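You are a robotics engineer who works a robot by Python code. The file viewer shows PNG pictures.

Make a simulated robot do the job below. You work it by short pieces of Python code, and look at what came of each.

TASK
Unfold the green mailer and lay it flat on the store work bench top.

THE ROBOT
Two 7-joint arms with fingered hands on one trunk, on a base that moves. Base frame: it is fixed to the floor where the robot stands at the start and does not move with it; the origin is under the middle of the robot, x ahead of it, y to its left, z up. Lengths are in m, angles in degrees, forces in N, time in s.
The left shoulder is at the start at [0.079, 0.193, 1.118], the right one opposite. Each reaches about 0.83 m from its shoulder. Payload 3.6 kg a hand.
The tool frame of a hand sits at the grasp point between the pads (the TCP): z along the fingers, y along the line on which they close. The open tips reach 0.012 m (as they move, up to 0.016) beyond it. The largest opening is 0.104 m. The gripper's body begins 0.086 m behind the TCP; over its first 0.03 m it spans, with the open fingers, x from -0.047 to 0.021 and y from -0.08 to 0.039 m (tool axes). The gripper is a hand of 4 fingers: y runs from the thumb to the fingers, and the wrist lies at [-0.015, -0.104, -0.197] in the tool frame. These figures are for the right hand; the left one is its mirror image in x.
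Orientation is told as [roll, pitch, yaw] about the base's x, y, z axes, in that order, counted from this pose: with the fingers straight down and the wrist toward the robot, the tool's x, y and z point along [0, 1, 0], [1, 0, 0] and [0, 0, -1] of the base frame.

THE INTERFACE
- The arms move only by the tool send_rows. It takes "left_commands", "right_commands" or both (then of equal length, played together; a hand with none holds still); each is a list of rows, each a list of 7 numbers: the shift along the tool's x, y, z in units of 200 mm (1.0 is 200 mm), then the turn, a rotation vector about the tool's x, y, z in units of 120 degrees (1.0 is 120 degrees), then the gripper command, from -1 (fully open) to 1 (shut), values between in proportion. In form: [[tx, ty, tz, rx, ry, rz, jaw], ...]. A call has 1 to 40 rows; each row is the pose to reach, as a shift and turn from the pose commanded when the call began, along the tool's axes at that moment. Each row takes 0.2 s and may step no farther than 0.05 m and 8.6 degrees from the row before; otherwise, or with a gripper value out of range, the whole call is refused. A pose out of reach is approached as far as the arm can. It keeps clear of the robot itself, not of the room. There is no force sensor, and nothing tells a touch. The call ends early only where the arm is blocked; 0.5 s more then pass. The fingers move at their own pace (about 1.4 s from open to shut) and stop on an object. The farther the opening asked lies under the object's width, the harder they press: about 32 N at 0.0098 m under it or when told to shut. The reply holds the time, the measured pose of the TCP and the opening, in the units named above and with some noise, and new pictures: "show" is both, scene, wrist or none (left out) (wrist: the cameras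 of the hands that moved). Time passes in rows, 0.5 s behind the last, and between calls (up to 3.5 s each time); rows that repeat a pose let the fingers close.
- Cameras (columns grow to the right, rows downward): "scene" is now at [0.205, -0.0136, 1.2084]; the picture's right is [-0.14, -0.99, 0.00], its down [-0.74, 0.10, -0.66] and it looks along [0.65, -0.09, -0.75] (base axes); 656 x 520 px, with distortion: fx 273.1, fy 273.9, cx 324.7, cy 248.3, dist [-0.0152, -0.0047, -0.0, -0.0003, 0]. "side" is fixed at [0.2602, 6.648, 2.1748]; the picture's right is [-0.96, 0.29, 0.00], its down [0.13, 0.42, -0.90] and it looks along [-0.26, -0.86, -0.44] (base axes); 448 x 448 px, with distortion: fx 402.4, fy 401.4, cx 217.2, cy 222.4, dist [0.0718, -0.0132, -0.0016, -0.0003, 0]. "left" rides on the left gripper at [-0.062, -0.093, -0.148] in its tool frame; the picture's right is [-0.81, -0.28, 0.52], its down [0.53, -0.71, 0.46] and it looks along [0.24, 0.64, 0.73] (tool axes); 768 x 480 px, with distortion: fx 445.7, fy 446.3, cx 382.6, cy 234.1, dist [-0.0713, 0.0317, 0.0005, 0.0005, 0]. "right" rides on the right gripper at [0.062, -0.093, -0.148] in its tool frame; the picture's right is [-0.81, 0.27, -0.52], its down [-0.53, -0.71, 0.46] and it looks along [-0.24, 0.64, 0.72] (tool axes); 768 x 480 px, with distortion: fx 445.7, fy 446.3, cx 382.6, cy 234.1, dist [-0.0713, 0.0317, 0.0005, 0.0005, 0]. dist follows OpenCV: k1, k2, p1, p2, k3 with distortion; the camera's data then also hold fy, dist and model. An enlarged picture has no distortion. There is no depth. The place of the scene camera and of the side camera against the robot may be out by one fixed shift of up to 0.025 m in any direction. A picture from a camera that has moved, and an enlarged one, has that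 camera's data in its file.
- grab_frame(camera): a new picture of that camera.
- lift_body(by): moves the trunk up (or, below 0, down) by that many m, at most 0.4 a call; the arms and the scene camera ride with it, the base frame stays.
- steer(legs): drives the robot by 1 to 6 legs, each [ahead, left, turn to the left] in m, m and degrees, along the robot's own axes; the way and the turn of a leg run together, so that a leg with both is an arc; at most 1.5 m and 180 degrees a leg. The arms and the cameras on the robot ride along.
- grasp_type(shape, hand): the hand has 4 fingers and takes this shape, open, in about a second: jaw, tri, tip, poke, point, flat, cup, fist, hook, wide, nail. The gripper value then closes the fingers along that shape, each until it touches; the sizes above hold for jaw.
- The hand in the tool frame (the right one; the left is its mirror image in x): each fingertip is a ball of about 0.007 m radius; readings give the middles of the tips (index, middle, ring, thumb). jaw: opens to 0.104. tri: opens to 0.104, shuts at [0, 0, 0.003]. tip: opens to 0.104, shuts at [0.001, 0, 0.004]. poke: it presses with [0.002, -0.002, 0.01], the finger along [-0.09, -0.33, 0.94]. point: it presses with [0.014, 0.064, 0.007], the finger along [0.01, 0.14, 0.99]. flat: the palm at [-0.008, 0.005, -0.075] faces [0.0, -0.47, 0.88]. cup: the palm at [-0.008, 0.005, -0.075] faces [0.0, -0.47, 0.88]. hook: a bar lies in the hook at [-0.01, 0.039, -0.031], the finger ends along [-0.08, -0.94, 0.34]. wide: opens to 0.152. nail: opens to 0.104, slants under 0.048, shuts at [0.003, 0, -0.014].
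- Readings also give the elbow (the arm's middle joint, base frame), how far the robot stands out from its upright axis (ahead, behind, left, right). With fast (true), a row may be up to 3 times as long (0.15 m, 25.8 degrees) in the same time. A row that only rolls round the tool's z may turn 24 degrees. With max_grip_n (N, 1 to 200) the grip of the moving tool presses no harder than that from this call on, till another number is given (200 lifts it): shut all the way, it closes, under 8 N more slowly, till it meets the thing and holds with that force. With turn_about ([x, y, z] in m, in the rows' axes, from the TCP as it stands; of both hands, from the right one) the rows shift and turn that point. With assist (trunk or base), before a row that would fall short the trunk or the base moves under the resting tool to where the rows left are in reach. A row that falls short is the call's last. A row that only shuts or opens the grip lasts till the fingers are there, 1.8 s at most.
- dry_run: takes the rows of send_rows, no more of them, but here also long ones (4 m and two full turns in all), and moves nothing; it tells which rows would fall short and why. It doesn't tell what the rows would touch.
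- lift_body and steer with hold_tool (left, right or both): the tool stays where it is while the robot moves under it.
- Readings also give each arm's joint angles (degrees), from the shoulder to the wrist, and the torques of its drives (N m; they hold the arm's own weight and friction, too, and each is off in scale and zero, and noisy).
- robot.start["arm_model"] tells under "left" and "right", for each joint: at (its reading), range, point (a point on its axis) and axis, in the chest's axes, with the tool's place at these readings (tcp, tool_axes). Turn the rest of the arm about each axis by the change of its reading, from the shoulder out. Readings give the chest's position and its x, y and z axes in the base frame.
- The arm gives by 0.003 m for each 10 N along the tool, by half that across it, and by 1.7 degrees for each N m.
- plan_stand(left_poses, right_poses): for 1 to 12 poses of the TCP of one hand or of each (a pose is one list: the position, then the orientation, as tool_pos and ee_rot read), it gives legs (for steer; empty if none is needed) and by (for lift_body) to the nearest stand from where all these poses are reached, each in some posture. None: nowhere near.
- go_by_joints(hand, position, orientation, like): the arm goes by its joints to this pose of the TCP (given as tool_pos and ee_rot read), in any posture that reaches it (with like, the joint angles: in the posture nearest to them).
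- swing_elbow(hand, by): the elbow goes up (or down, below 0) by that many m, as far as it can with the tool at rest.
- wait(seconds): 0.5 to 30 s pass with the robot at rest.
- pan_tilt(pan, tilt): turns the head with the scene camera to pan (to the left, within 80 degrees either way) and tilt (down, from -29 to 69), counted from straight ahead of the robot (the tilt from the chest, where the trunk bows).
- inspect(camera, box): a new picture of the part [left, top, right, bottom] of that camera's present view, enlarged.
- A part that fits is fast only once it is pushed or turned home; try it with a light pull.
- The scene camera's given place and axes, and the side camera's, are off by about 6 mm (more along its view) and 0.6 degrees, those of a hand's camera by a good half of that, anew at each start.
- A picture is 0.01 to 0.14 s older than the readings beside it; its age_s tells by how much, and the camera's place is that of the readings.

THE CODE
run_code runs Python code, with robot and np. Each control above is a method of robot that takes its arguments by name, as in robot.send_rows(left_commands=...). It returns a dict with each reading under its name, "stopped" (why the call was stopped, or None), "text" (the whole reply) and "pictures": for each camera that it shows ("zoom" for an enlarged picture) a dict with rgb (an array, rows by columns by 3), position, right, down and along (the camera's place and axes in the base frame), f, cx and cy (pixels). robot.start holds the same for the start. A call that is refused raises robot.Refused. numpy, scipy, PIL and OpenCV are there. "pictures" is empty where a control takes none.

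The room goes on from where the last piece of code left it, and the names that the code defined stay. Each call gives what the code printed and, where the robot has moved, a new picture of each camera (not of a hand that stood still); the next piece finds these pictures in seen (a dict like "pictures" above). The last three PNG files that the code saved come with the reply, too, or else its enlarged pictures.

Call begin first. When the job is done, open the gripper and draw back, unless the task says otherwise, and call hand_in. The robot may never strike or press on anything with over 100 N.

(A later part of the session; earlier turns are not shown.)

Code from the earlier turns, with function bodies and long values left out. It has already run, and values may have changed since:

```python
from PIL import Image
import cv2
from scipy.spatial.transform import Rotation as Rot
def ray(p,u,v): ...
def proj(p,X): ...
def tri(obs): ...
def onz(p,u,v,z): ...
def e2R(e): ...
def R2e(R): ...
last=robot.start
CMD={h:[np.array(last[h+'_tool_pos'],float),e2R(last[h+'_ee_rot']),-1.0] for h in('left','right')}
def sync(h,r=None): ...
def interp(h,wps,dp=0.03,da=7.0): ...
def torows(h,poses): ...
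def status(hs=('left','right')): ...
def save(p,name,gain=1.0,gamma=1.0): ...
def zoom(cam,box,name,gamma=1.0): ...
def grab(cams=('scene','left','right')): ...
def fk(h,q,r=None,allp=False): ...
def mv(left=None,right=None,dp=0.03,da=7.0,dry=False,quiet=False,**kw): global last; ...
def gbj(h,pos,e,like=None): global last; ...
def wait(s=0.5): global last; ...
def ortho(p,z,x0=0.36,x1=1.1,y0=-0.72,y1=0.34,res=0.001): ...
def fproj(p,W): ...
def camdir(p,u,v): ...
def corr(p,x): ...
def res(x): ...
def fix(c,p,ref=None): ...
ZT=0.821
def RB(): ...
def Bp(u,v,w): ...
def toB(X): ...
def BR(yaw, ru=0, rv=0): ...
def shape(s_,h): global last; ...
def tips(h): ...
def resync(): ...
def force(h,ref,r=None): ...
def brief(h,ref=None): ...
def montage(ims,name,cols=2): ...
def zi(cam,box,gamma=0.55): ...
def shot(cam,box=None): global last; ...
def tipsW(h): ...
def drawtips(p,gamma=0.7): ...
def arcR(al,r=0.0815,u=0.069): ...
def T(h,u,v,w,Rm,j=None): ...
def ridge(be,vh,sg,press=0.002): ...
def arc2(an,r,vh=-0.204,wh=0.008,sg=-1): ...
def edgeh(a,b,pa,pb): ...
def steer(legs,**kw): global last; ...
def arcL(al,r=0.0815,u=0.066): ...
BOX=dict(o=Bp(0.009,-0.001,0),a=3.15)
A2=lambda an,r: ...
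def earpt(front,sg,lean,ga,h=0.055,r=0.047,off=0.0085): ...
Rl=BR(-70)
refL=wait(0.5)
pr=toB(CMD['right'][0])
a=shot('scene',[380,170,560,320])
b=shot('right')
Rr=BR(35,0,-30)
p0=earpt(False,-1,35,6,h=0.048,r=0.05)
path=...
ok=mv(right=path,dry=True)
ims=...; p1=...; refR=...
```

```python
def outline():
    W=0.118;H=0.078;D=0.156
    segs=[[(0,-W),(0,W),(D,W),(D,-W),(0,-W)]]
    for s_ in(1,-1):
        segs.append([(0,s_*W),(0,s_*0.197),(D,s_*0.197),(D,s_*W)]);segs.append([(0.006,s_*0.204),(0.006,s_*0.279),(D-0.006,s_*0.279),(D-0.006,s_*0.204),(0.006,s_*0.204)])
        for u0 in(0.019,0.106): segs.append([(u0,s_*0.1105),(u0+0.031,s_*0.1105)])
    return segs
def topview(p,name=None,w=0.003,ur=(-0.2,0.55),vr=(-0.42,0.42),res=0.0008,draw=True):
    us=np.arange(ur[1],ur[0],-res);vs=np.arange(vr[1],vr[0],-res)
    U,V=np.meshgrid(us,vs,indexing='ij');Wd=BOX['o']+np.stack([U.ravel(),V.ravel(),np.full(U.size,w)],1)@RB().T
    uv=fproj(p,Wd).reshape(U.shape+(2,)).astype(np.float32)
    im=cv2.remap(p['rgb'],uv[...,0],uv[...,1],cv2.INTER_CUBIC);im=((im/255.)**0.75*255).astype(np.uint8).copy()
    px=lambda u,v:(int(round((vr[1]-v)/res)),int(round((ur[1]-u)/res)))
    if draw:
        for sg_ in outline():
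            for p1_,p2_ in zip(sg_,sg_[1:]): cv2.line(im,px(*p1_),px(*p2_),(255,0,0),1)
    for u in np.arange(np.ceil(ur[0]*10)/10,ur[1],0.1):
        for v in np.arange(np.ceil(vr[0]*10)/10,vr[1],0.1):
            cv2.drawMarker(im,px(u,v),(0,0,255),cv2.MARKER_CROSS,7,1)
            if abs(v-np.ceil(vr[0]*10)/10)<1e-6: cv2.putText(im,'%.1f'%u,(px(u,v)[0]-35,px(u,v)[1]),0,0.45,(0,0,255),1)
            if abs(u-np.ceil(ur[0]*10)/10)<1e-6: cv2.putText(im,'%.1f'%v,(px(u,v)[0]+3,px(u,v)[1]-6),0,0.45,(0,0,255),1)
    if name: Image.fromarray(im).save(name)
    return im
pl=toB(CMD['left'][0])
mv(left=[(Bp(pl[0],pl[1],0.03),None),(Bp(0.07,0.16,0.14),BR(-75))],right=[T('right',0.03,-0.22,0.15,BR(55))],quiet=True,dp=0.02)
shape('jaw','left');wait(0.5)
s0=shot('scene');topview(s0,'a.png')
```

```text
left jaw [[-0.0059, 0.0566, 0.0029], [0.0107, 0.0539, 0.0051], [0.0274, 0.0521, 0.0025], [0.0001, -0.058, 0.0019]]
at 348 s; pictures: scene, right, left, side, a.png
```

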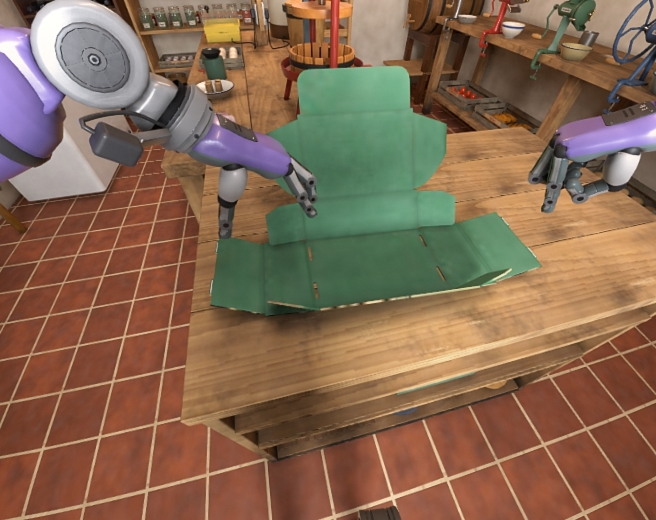

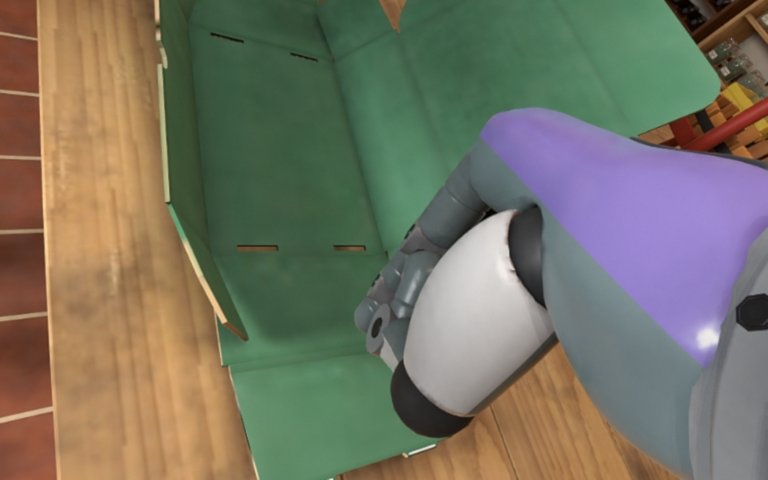

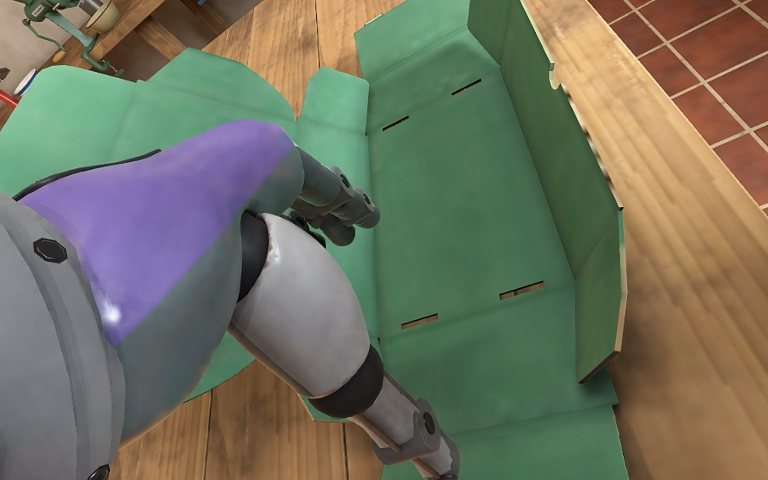

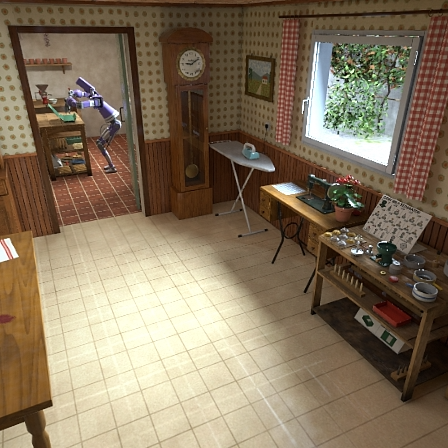

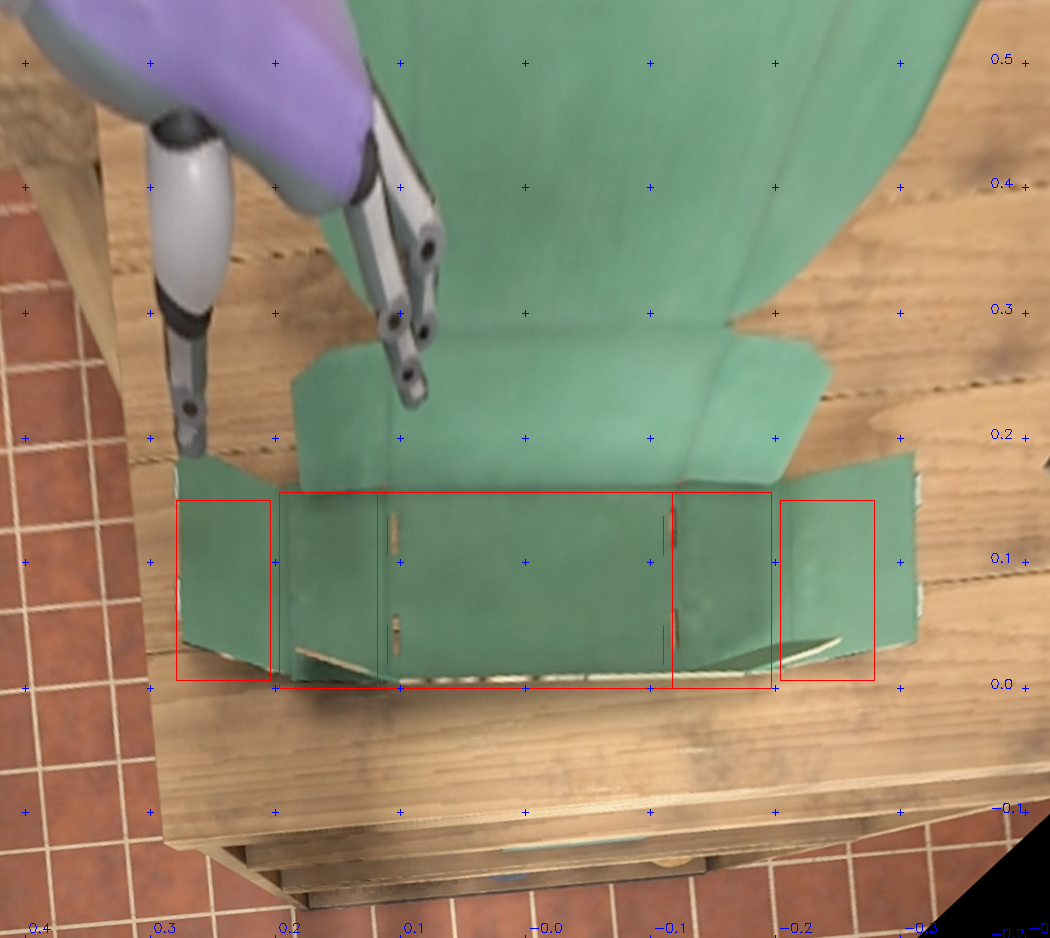

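```python
BOX=dict(o=Bp(0.008,-0.008,0),a=4.6)
mv(left=[(Bp(0.07,0.062,0.12),BR(-80),-0.35),(Bp(0.07,0.062,0.035),None)],right=[T('right',0.02,-0.09,0.13,BR(55))],quiet=True,dp=0.02);refL=wait(0.5)
mv(left=[(Bp(0.07,0.062,0.014),None),(Bp(0.07,0.062,0.008),None)],quiet=True,dp=0.006);brief('left',refL)
Rr=BR(50)
def wallpt(front,lean,v,h=0.058,off=0.0085):
    l=np.radians(lean);s_=1 if front else -1
    return np.array([0.0015 if front else 0.1545,v,0.0015])+h*np.array([-s_*np.sin(l),0,np.cos(l)])+off*np.array([s_*np.cos(l),0,np.sin(l)])
p0=wallpt(True,15,-0.06)
mv(right=[T('right',p0[0],p0[1],0.11,Rr),T('right',*p0,Rr)],quiet=True,dp=0.015);refR=wait(0.5)
mv(right=[T('right',*wallpt(True,l_,-0.06),Rr) for l_ in range(22,91,7)]+[T('right',-0.057,-0.06,0.005,Rr)],quiet=True,dp=0.008);brief('right',refR);wait(5)
ims=[zi('scene',[200,200,560,400])]
mv(right=[T('right',-0.05,-0.06,0.06,Rr),T('right',0.0,-0.12,0.12,Rr)],quiet=True,dp=0.015);wait(0.5)
ims+=[zi('scene',[200,200,560,400]),zi('side',[40,80,95,135],1)];montage(ims,'a.png')
```

```text
l at [69.5 61.2 12.4] err [-0.5 -0.8  4.4] [-0.1 -0.2 -0.1] gap 0.0679 F [ 0.4  1.2 -8.4]
r at [-56.  -62.   11.7] err [-1.7  0.3  3.7] [ 0.4 -0.6 -0. ] gap 0.0 F [ -0.4   3.3 -17. ]
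at 366 s; pictures: scene, right, left, side, a.png
```

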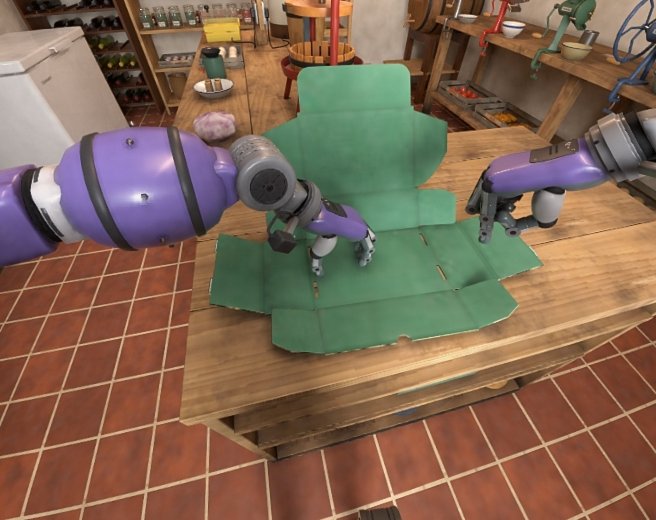

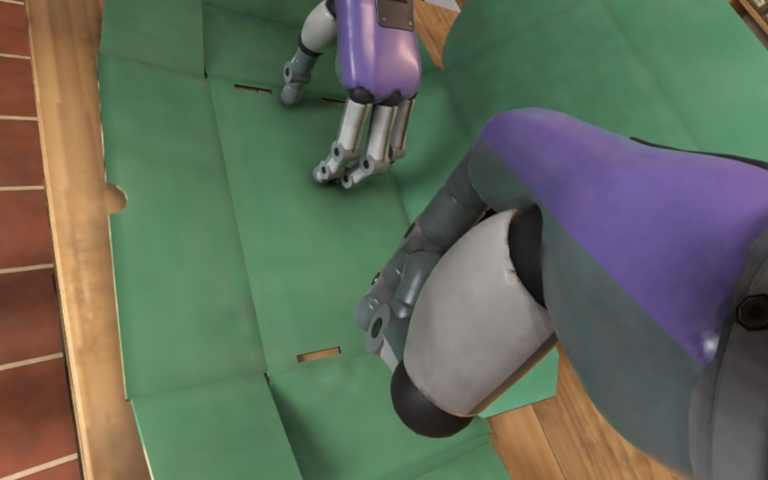

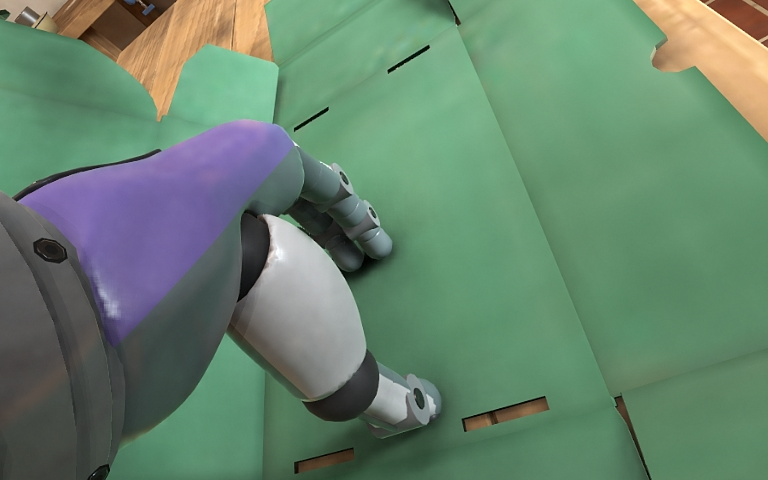

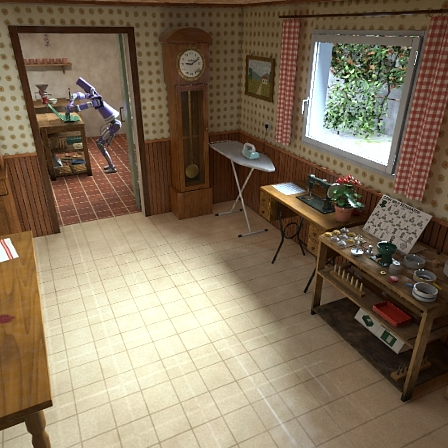

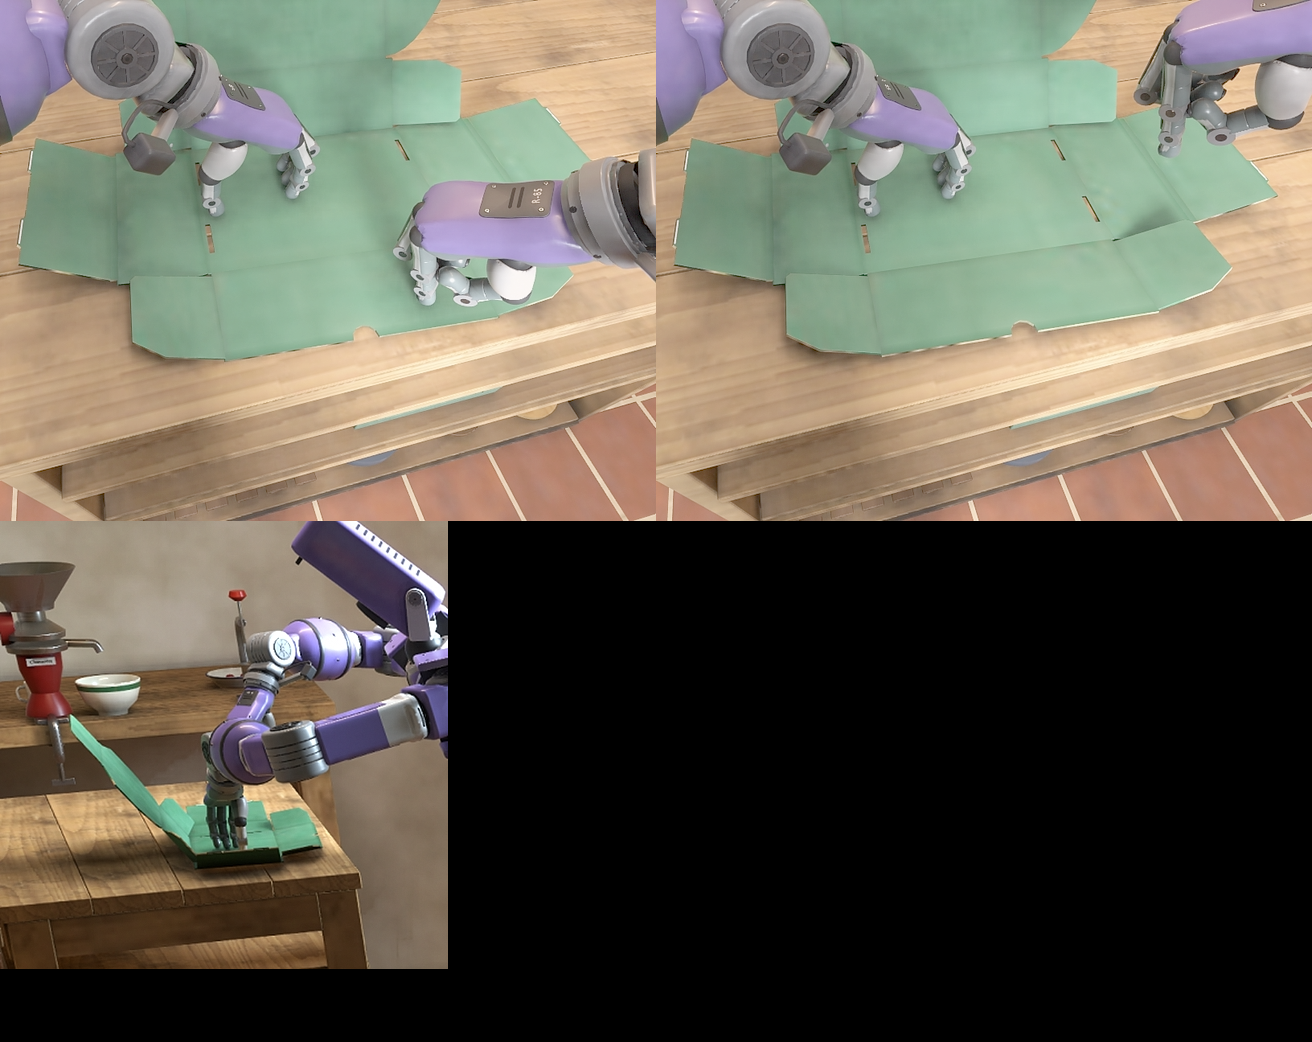

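```python
Rr=BR(35,0,-20)
p0=wallpt(False,28,-0.065,h=0.062)
path=[T('right',0.10,-0.08,0.12,Rr),T('right',*p0,Rr)]+[T('right',*wallpt(False,l_,-0.065,h=0.062),Rr) for l_ in range(34,91,7)]
ok=mv(right=path,dry=True)
if ok:
    mv(right=path[:2],quiet=True,dp=0.02);refR=wait(0.5)
    mv(right=path[2:7],quiet=True,dp=0.005);brief('right',refR)
    ims=[zi('side',[30,80,95,145],1)]
    mv(right=path[7:],quiet=True,dp=0.005);brief('right',refR)
    mv(right=[T('right',0.2165,-0.065,0.006,Rr)],quiet=True);brief('right',refR);wait(4)
    ims.append(zi('side',[30,80,95,145],1))
    mv(right=[T('right',0.2,-0.07,0.05,Rr),T('right',0.08,-0.22,0.14,BR(50))],quiet=True,dp=0.02);wait(0.5)
    ims.append(zi('side',[30,80,95,145],1));montage(ims,'a.png',3)
```

```text
every row is in reach
right fingertips at the last pose, as now bent (base frame): [[0.736, -0.087, 0.831], [0.723, -0.1, 0.88], [0.728, -0.115, 0.889], [0.717, -0.088, 0.871]]
r at [204.9 -68.4  41.7] err [-1.2 -0.6  0.1] [-0.  -0.2  0.2] gap 0.0 F [-0.   0.3  0.2]
r at [215.  -69.7  14.4] err [-2.4 -1.8  0.9] [-0.  -0.2  0.2] gap 0.0 F [ 0.5  0.9 -0.5]
r at [217.6 -68.9  11.8] err [ 0.2 -1.   2.3] [ 0.2 -0.3  0.1] gap 0.0 F [ 1.3  1.5 -3.3]
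at 382 s; pictures: scene, right, side, a.png
```

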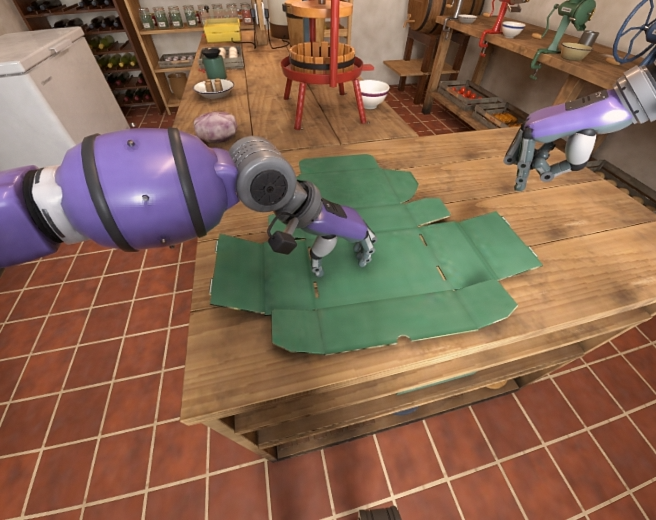

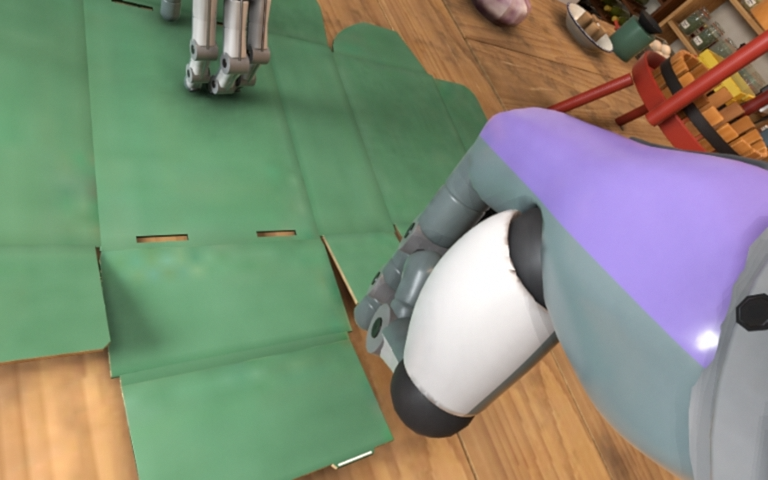

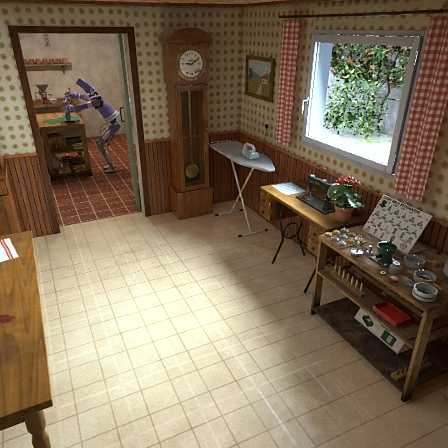

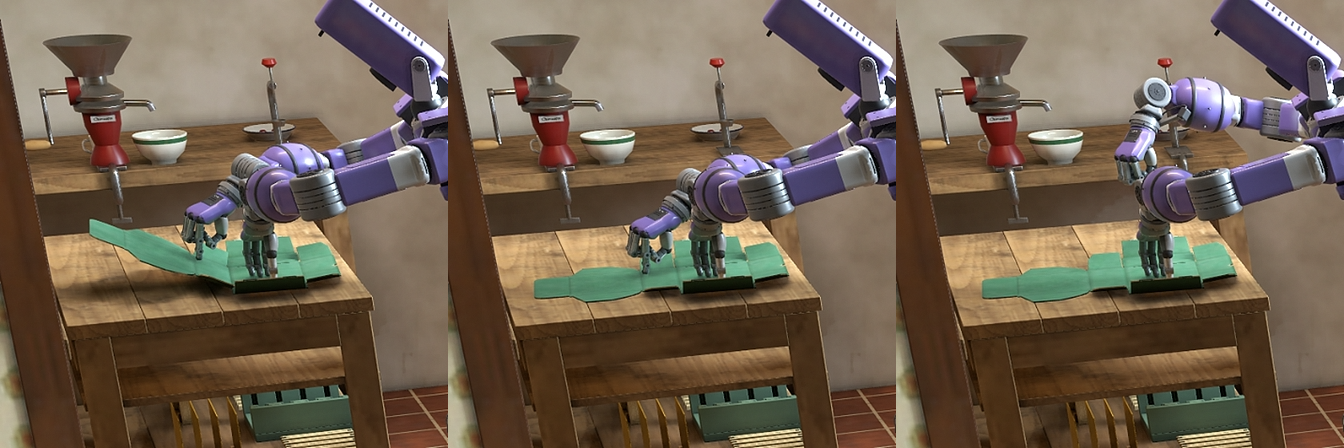

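```python
BEN=dict(o=np.array([0.368,0.252,ZT]),a=8.4)
RE=Rot.from_euler('z',BEN['a'],degrees=True).as_matrix()
def toE(X): return (np.array(X)-BEN['o'])@RE
def Ep(u,v,w): return BEN['o']+RE@np.array([u,v,w],float)
print(toE(BOX['o']))
def slide(hs,uo,vo,a_,frac=1.0,dp=0.008,dry=False):
    global BOX
    o2=BOX['o']+(Ep(uo,vo,0)-BOX['o'])*frac;a2=BOX['a']+(a_-BOX['a'])*frac
    dR=Rot.from_euler('z',a2-BOX['a'],degrees=True).as_matrix()
    kw={h:[(o2+dR@(CMD[h][0]-BOX['o']),dR@CMD[h][1])] for h in hs}
    if dry: return mv(**kw,dry=True)
    mv(**kw,dp=dp,da=2,quiet=True);BOX=dict(o=o2,a=a2)
slide(['left'],0.112,-0.2005,8.4,dry=True)
slide(['left'],0.112,-0.2005,8.4,0.35);brief('left',refL)
s0=shot('scene');topview(s0,'a.png')
```

```text
[ 0.1036 -0.3082  0.    ]
every row is in reach
left fingertips at the last pose, as now bent (base frame): [[0.575, 0.102, 0.825], [0.592, 0.105, 0.826], [0.607, 0.109, 0.829], [0.556, 0.178, 0.826]]
l at [71.4 55.8 14.2] err [ 1.4 -6.2  6.2] [-0.3 -0.2  0.1] gap 0.0706 F [-0.6  3.5 -8.6]
at 383 s; pictures: scene, left, side, a.png
```

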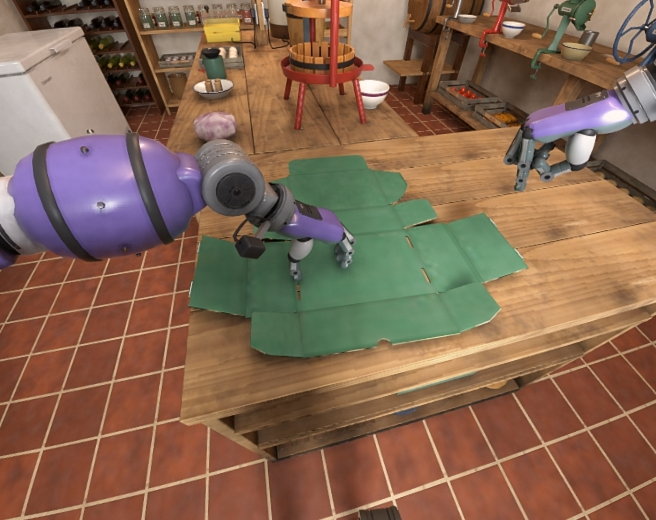

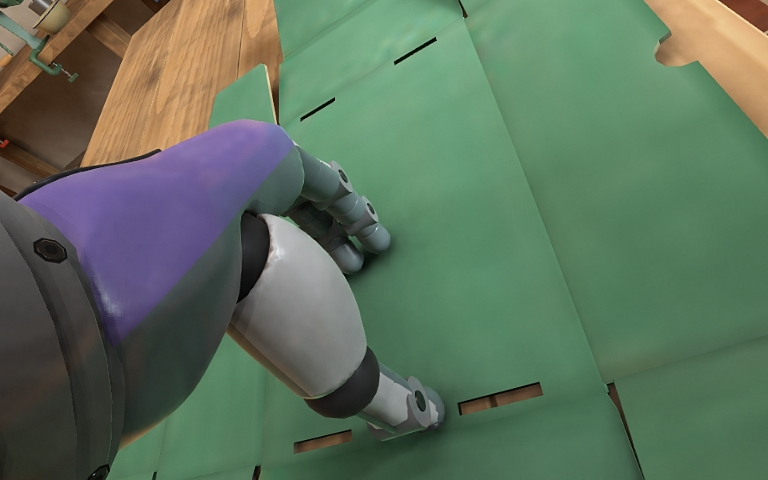

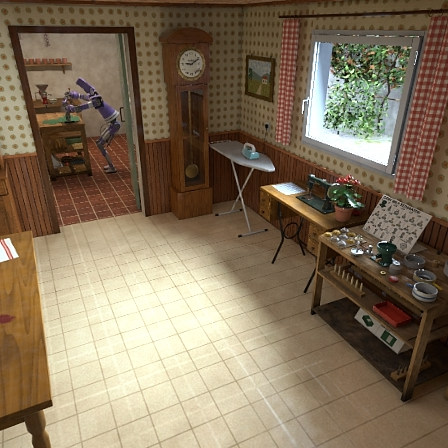

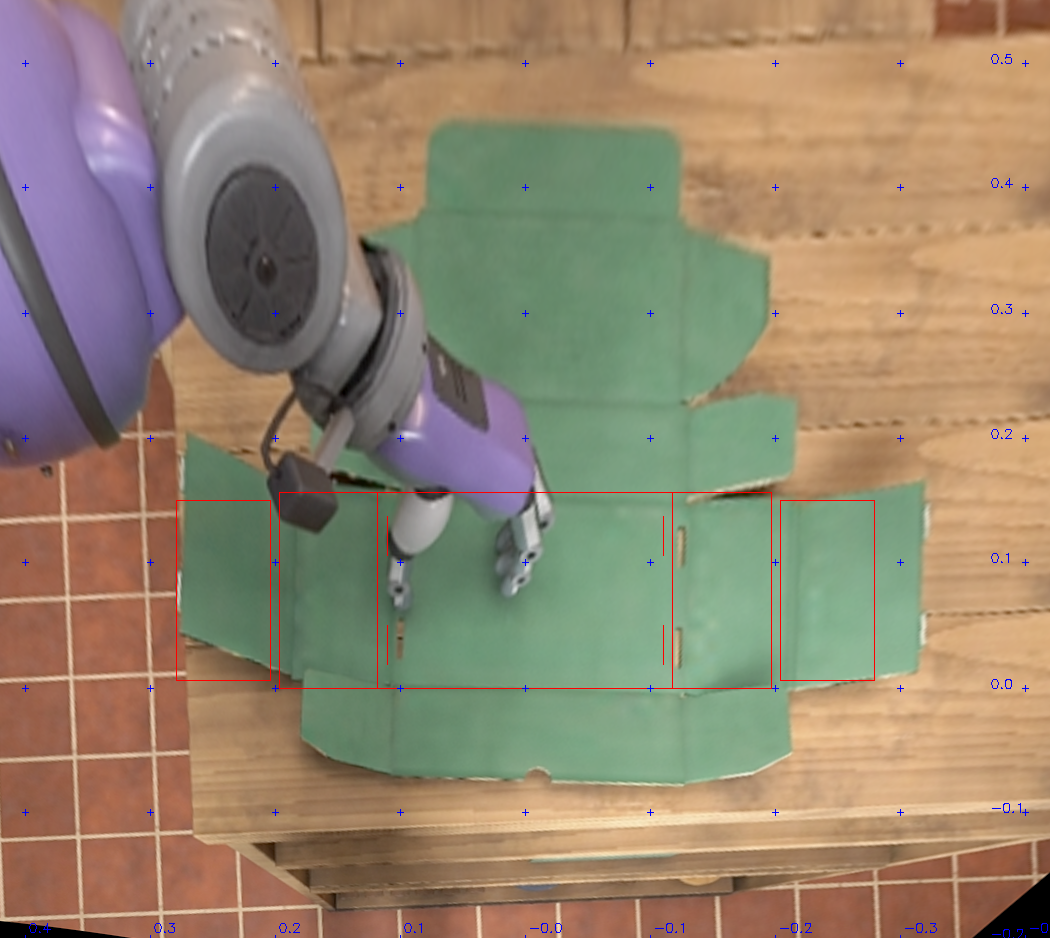

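```python
SL=np.array([[0.0345,0.112],[0.1215,0.112],[0.0345,-0.112],[0.1215,-0.112]])
def scene_zoom(pts,m=10):
    f=shot('scene');uv=proj(f,np.array(pts));lo=np.maximum(uv.min(0)-m,0);hi=np.minimum(uv.max(0)+m,[655,519])
    return shot('scene',[lo[0],lo[1],hi[0],hi[1]])
def locate(update=True,verbose=True):
    global BOX
    p=scene_zoom([Bp(u,v,0) for u in(-0.02,0.18) for v in(-0.15,0.15)])
    res=0.0004;ur=(-0.03,0.19);vr=(-0.16,0.16)
    us=np.arange(ur[1],ur[0],-res);vs=np.arange(vr[1],vr[0],-res)
    U,V=np.meshgrid(us,vs,indexing='ij');Wd=BOX['o']+np.stack([U.ravel(),V.ravel(),np.full(U.size,0.0025)],1)@RB().T
    uv=fproj(p,Wd).reshape(U.shape+(2,)).astype(np.float32);im=cv2.remap(p['rgb'],uv[...,0],uv[...,1],cv2.INTER_LINEAR).astype(float)
    m=((im[...,0]>0.9*im[...,1])|(im.sum(2)<70)).astype(np.uint8);m=cv2.morphologyEx(m,cv2.MORPH_CLOSE,np.ones((7,3)))
    n,lab,st,cen=cv2.connectedComponentsWithStats(m);A=[];B=[]
    for i in range(1,n):
        L_=st[i,3]*res;W_=st[i,2]*res
        if 0.026<L_<0.037 and W_<0.011:
            c=np.array([ur[1]-(st[i,1]+st[i,3]/2)*res,vr[1]-cen[i,0]*res]);k=np.argmin(np.linalg.norm(SL-c,axis=1))
            if np.linalg.norm(SL[k]-c)<0.035: A.append(SL[k]);B.append(c)
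    if len(A)<2: print('slots found',len(A));return
    A=np.array(A);B=np.array(B);a0=A-A.mean(0);b0=B-B.mean(0)
    th=np.arctan2((a0[:,0]*b0[:,1]-a0[:,1]*b0[:,0]).sum(),(a0*b0).sum());Rm=np.array([[np.cos(th),-np.sin(th)],[np.sin(th),np.cos(th)]])
    t=B.mean(0)-Rm@A.mean(0);e=np.abs(A@Rm.T+t-B).max()
    nb=dict(o=Bp(t[0],t[1],0),a=BOX['a']+np.degrees(th))
    if verbose: print(len(A),'slots; shift',np.round(t*1000,1),'turn',round(np.degrees(th),2),'res',round(e*1000,1),'-> bench',toE(nb['o'])[:2],round(nb['a'],2))
    if update: BOX=nb
locate()
slide(['left'],0.112,-0.2005,8.4);brief('left',refL);locate()
s0=shot('scene');topview(s0,'a.png')
```

```text
3 slots; shift [-1.4 -9. ] turn -2.43 res 3.2 -> bench [ 0.1048 -0.2794] 3.5
l at [69.3 70.4 13.6] err [ 1.  -3.6  5.6] [-0.4 -0.2 -0.2] gap 0.0705 F [-0.4  2.3 -9.6]
slots found 0
at 386 s; pictures: scene, left, side, a.png
```

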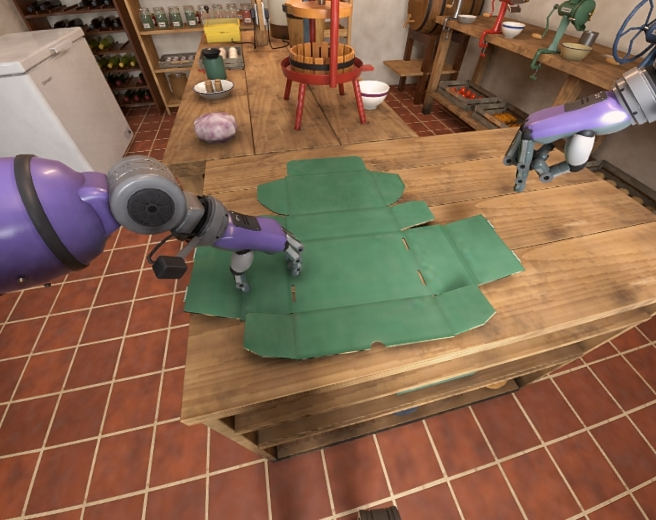

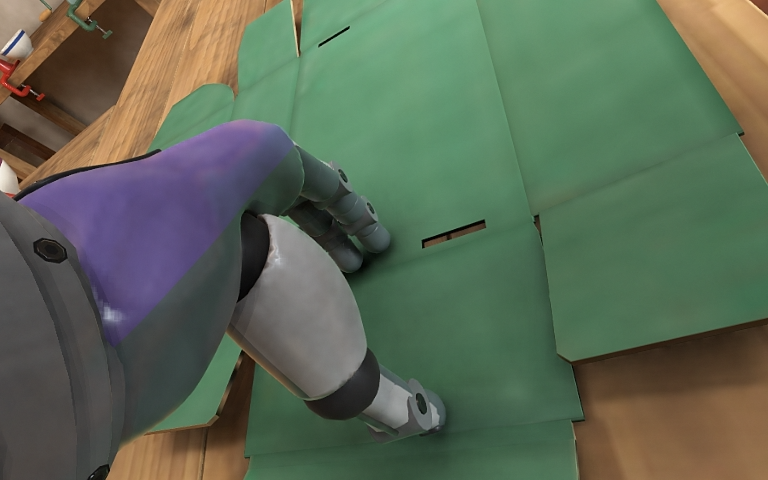

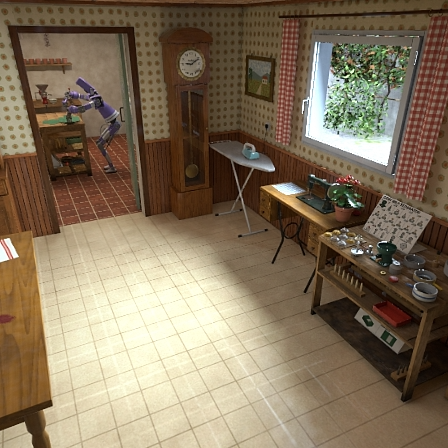

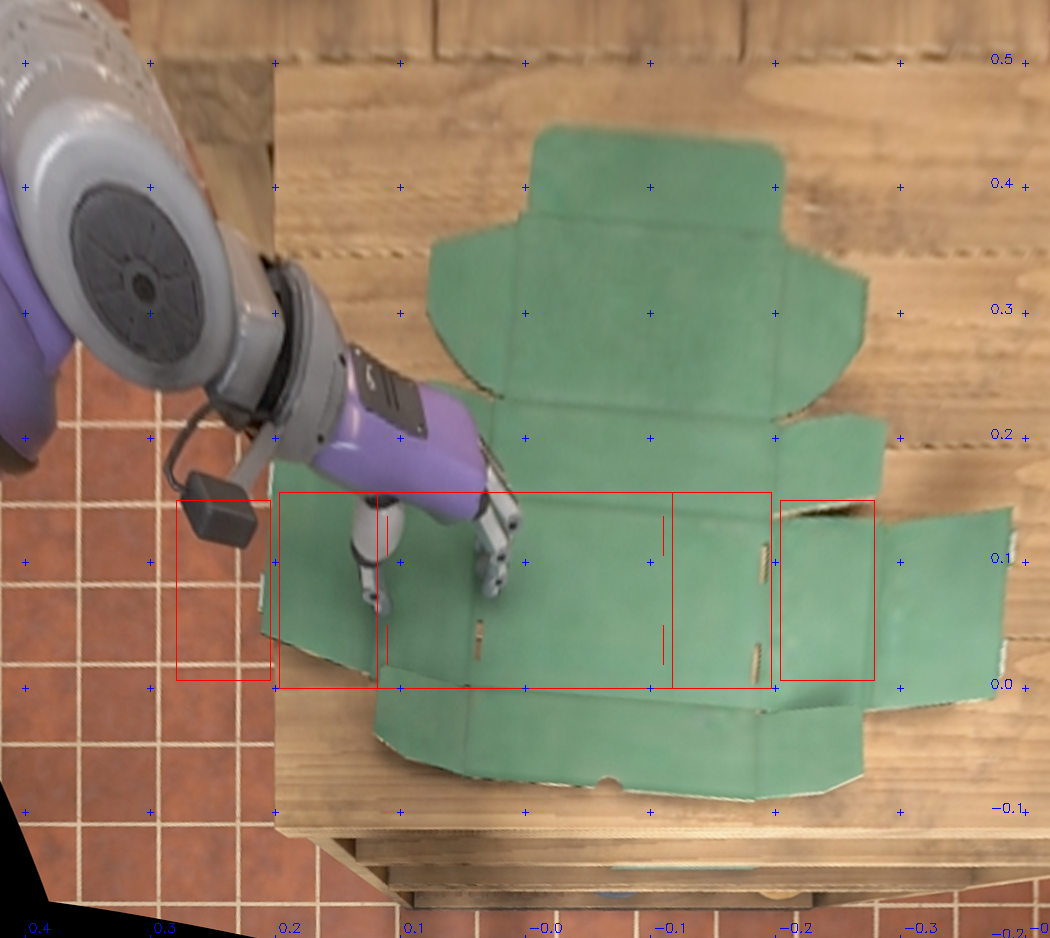

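```python
BOX=dict(o=Bp(-0.006,-0.072,0),a=4.0);locate()
pl=toB(CMD['left'][0])
mv(left=[(Bp(pl[0],pl[1],0.05),None),(Bp(0.115,0.04,0.05),BR(-80)),(Bp(0.115,0.04,0.03),None)],quiet=True,dp=0.02);refL=wait(0.5)
mv(left=[(Bp(0.115,0.04,0.014),None),(Bp(0.115,0.04,0.002),None)],quiet=True,dp=0.005);brief('left',refL);locate()
slide(['left'],0.112,-0.2005,8.4,0.4,dp=0.005);brief('left',refL);locate()
```

```text
3 slots; shift [-2.4  1.9] turn -1.06 res 3.2 -> bench [ 0.1038 -0.2704] 2.94
l at [117.2  38.   12.6] err [ 2.2 -2.  10.6] [-0.3 -0.2  0.1] gap 0.0695 F [  0.5  -1.3 -17.1]
4 slots; shift [-1.4 -0.9] turn 0.69 res 3.1 -> bench [ 0.1022 -0.2712] 3.62
l at [118.1  35.5  12.3] err [ 1.2 -4.1 10.3] [-0.8 -0.7 -0.2] gap 0.0749 F [ -0.4   5.4 -15.7]
3 slots; shift [ -1.4 -10.8] turn -2.21 res 3.3 -> bench [ 0.1042 -0.2536] 3.32
at 393 s; pictures: scene, left, side, 529_zoom.png, 535_zoom.png, 539_zoom.png
```

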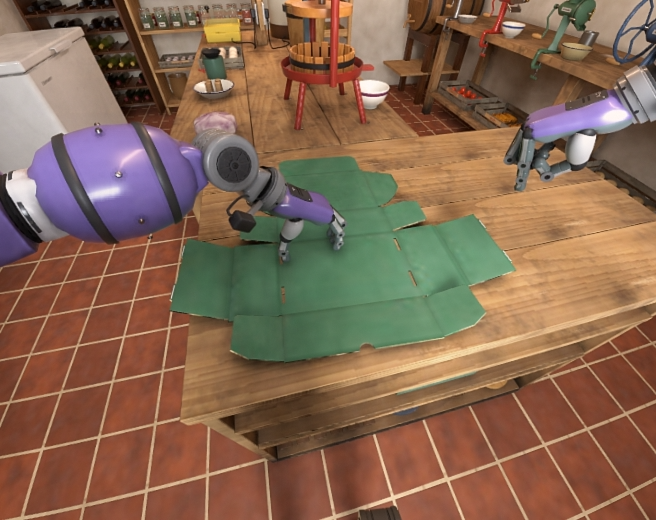

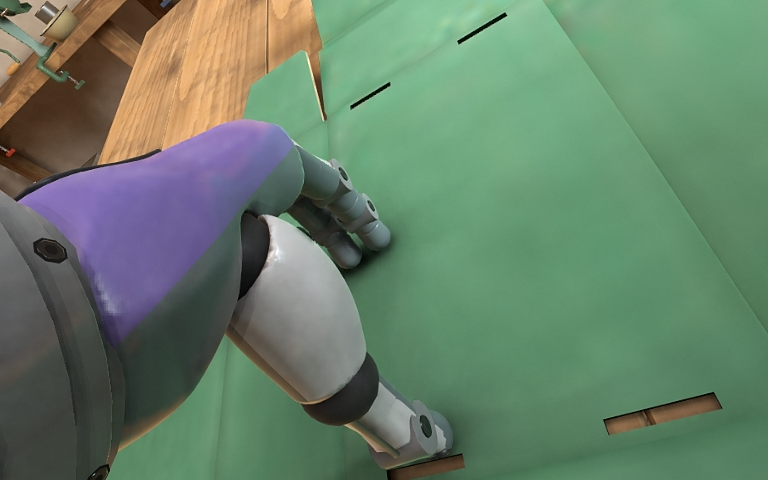

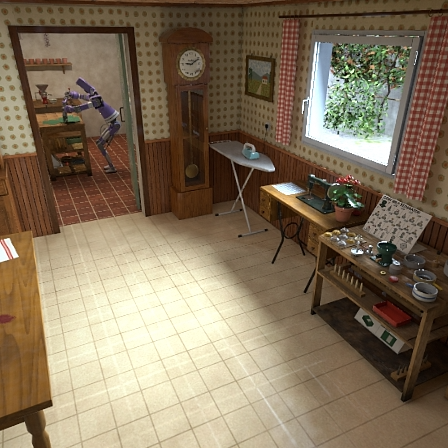

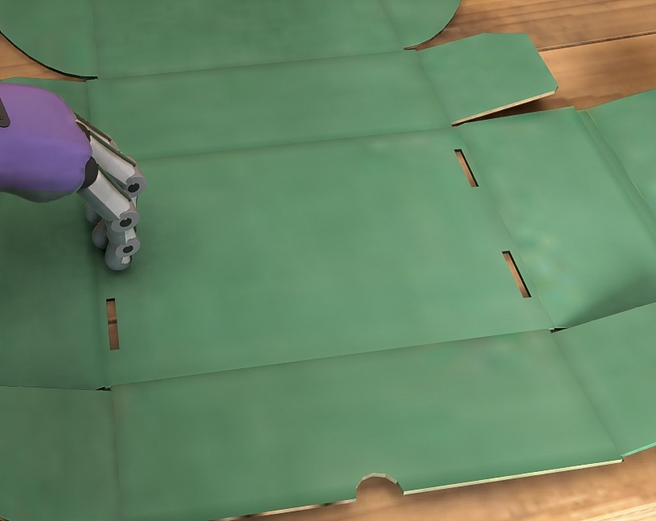

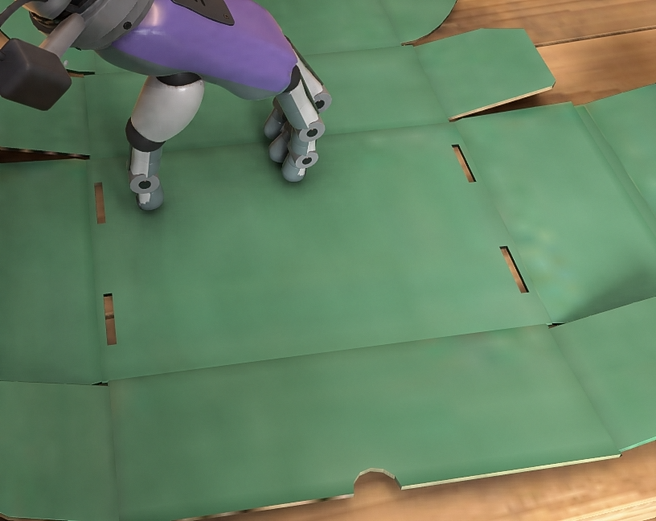

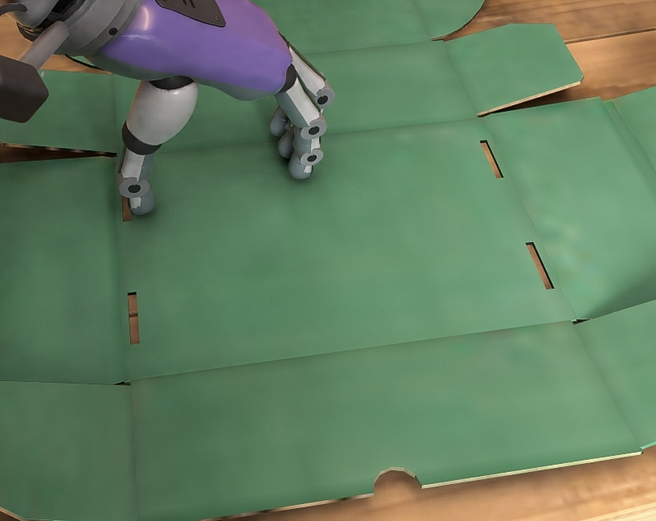

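```python
SL=np.array([[0.0372,0.112],[0.1188,0.112],[0.0372,-0.112],[0.1188,-0.112]])
pl=toB(CMD['left'][0])
mv(left=[(Bp(pl[0],pl[1],0.05),None),(Bp(0.10,0.14,0.09),BR(-55))],right=[T('right',0.10,-0.16,0.09,BR(55))],quiet=True,dp=0.02)
shape('poke','left');mv(left=[(None,None,-1)]*2,quiet=True);locate()
def seat(hs,pts,Rs,w=0.0045):
    global refL,refR
    tg={h:np.array(p_,float) for h,p_ in zip(hs,pts)};Rs=dict(zip(hs,Rs))
    mv(**{h:[T(h,*tg[h],0.06,Rs[h]),T(h,*tg[h],0.02,Rs[h])] for h in hs},quiet=True,dp=0.02);r0=wait(0.5)
    cm={h:tg[h]-(tips(h)[0][:2]-tg[h]) for h in hs}
    if 'left' in hs: refL=r0
    if 'right' in hs: refR=r0
    mv(**{h:[T(h,*cm[h],0.012,Rs[h]),T(h,*cm[h],w,Rs[h])] for h in hs},quiet=True,dp=0.004)
    for h in hs: brief(h,r0);print('   tip',np.round(tips(h)[0]*1000,1))
seat(['left','right'],[SL[1],SL[3]],[BR(-55),BR(55)])
montage([zi('left',[330,250,490,380],0.7),zi('right',[280,250,440,380],0.7)],'a.png')
```

```text
left poke [[-0.0019, 0.0024, 0.0045], [0.0092, -0.003, -0.0413], [0.0254, -0.0061, -0.0518], [-0.0118, 0.0012, -0.0392]]
4 slots; shift [-1.4 -0.8] turn 0.64 res 0.9 -> bench [ 0.1027 -0.2542] 3.97
l at [121.6 111.7  13. ] err [1.6 0.1 5.5] [-0.5 -0.1  0. ] gap 0.0002 F [-0.3  2.  -5.5]
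   tip [118.3 111.4  10.7]
r at [ 120.4 -113.1   12.8] err [-1.9  0.3  5.3] [ 0.5 -0.3 -0.2] gap 0.0 F [  2.1   0.3 -10.8]
   tip [ 117.  -112.1   10.6]
at 401 s; pictures: scene, right, left, side, a.png
```

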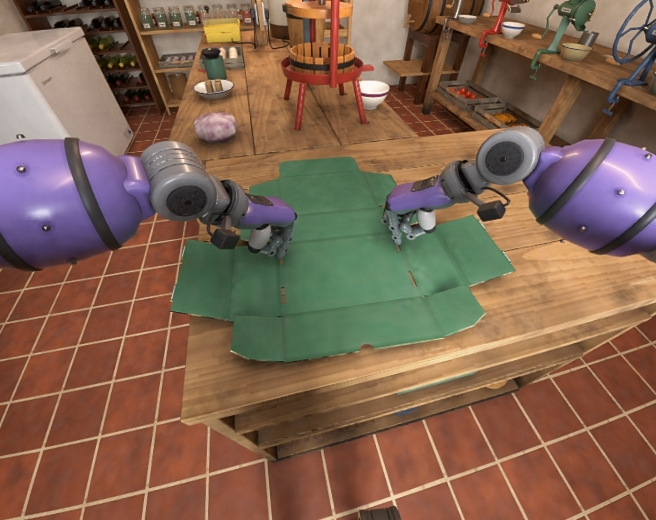

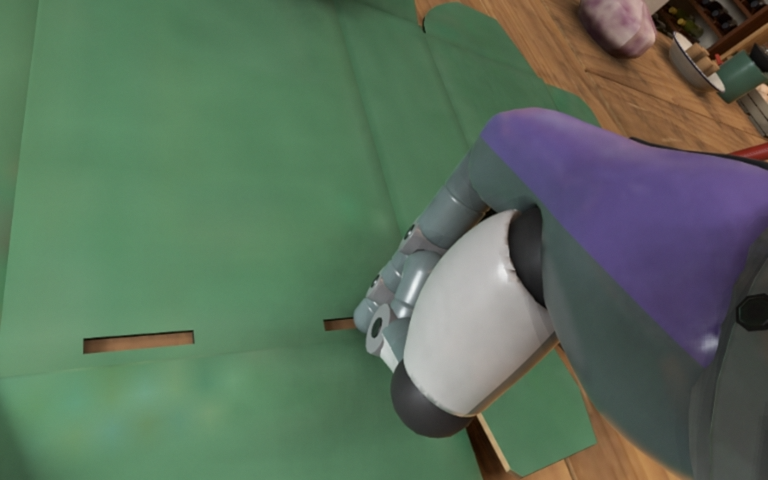

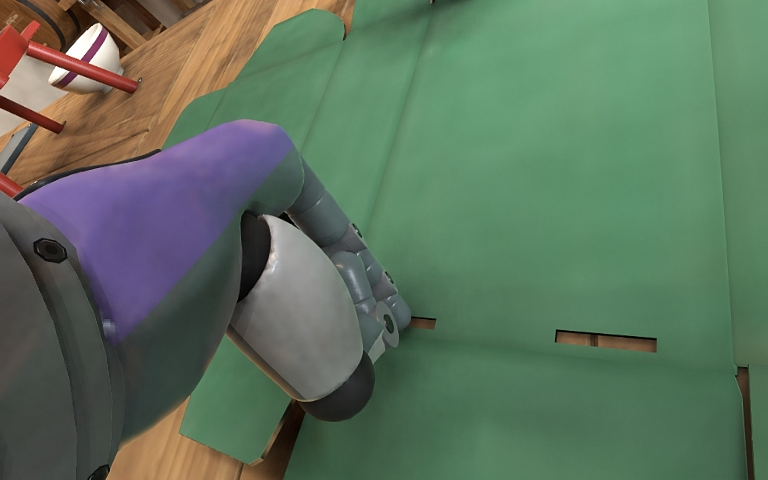

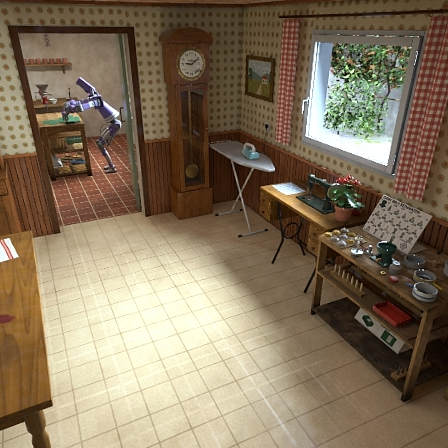

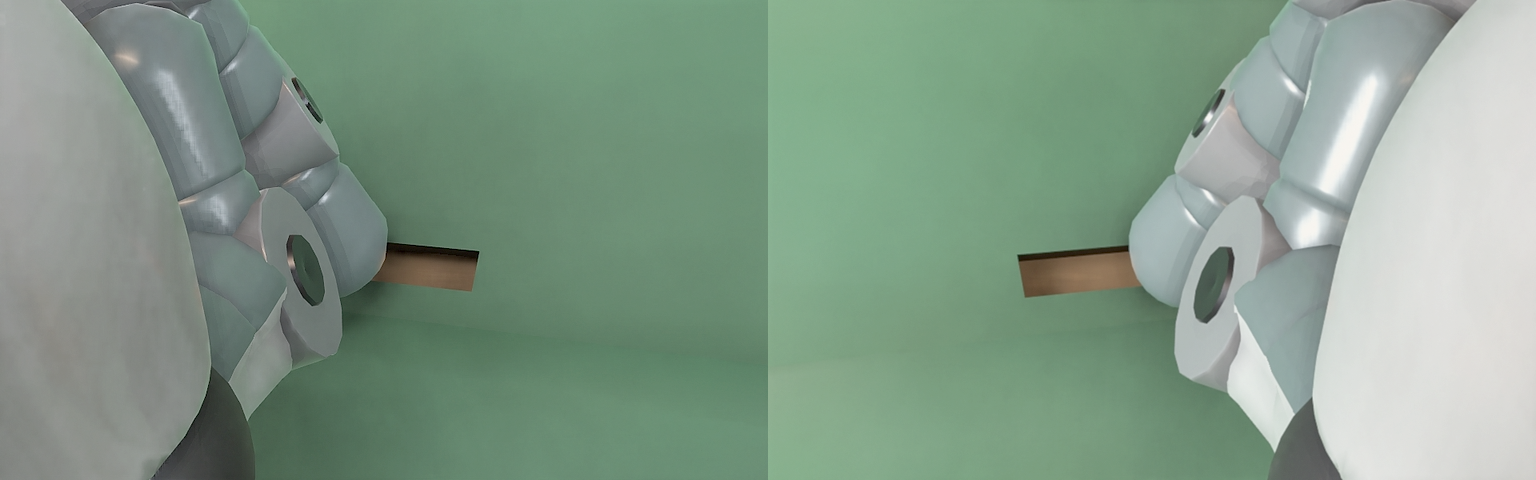

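```python
HH=['left','right']
slide(HH,0.116,-0.2005,8.4,0.5,dp=0.005);brief('left',refL);brief('right',refR);locate()
slide(HH,0.116,-0.2005,8.4,1,dp=0.005);brief('left',refL);brief('right',refR);locate()
montage([zi('left',[330,250,490,380],0.7),zi('right',[280,250,440,380],0.7)],'a.png')
```

```text
l at [119.6 108.8  12.5] err [-0.4 -2.8  5. ] [-0.3 -0.3 -0.3] gap 0.0002 F [-0.6  3.1 -7.1]
r at [ 121.8 -114.1   12.7] err [-0.5 -0.8  5.2] [ 0.1 -0.3 -0.2] gap 0.0 F [  2.3   5.6 -11.2]
2 slots; shift [-1.1 -7.1] turn -0.88 res 0.9 -> bench [ 0.108  -0.2344] 5.31
l at [119.4 118.1  12.9] err [ 0.1 -2.4  5.4] [-0.5 -0.4 -0.1] gap 0.0002 F [-1.9  3.6 -8.3]
r at [ 124.8 -106.5   11.1] err [-0.2 -2.1  3.6] [ 0.2 -0.1 -0.3] gap 0.0 F [ 1.8  1.6 -6.3]
3 slots; shift [-0.9 -1.2] turn -2.37 res 1.3 -> bench [ 0.1151 -0.2017] 6.03
at 405 s; pictures: scene, right, left, side, a.png
```

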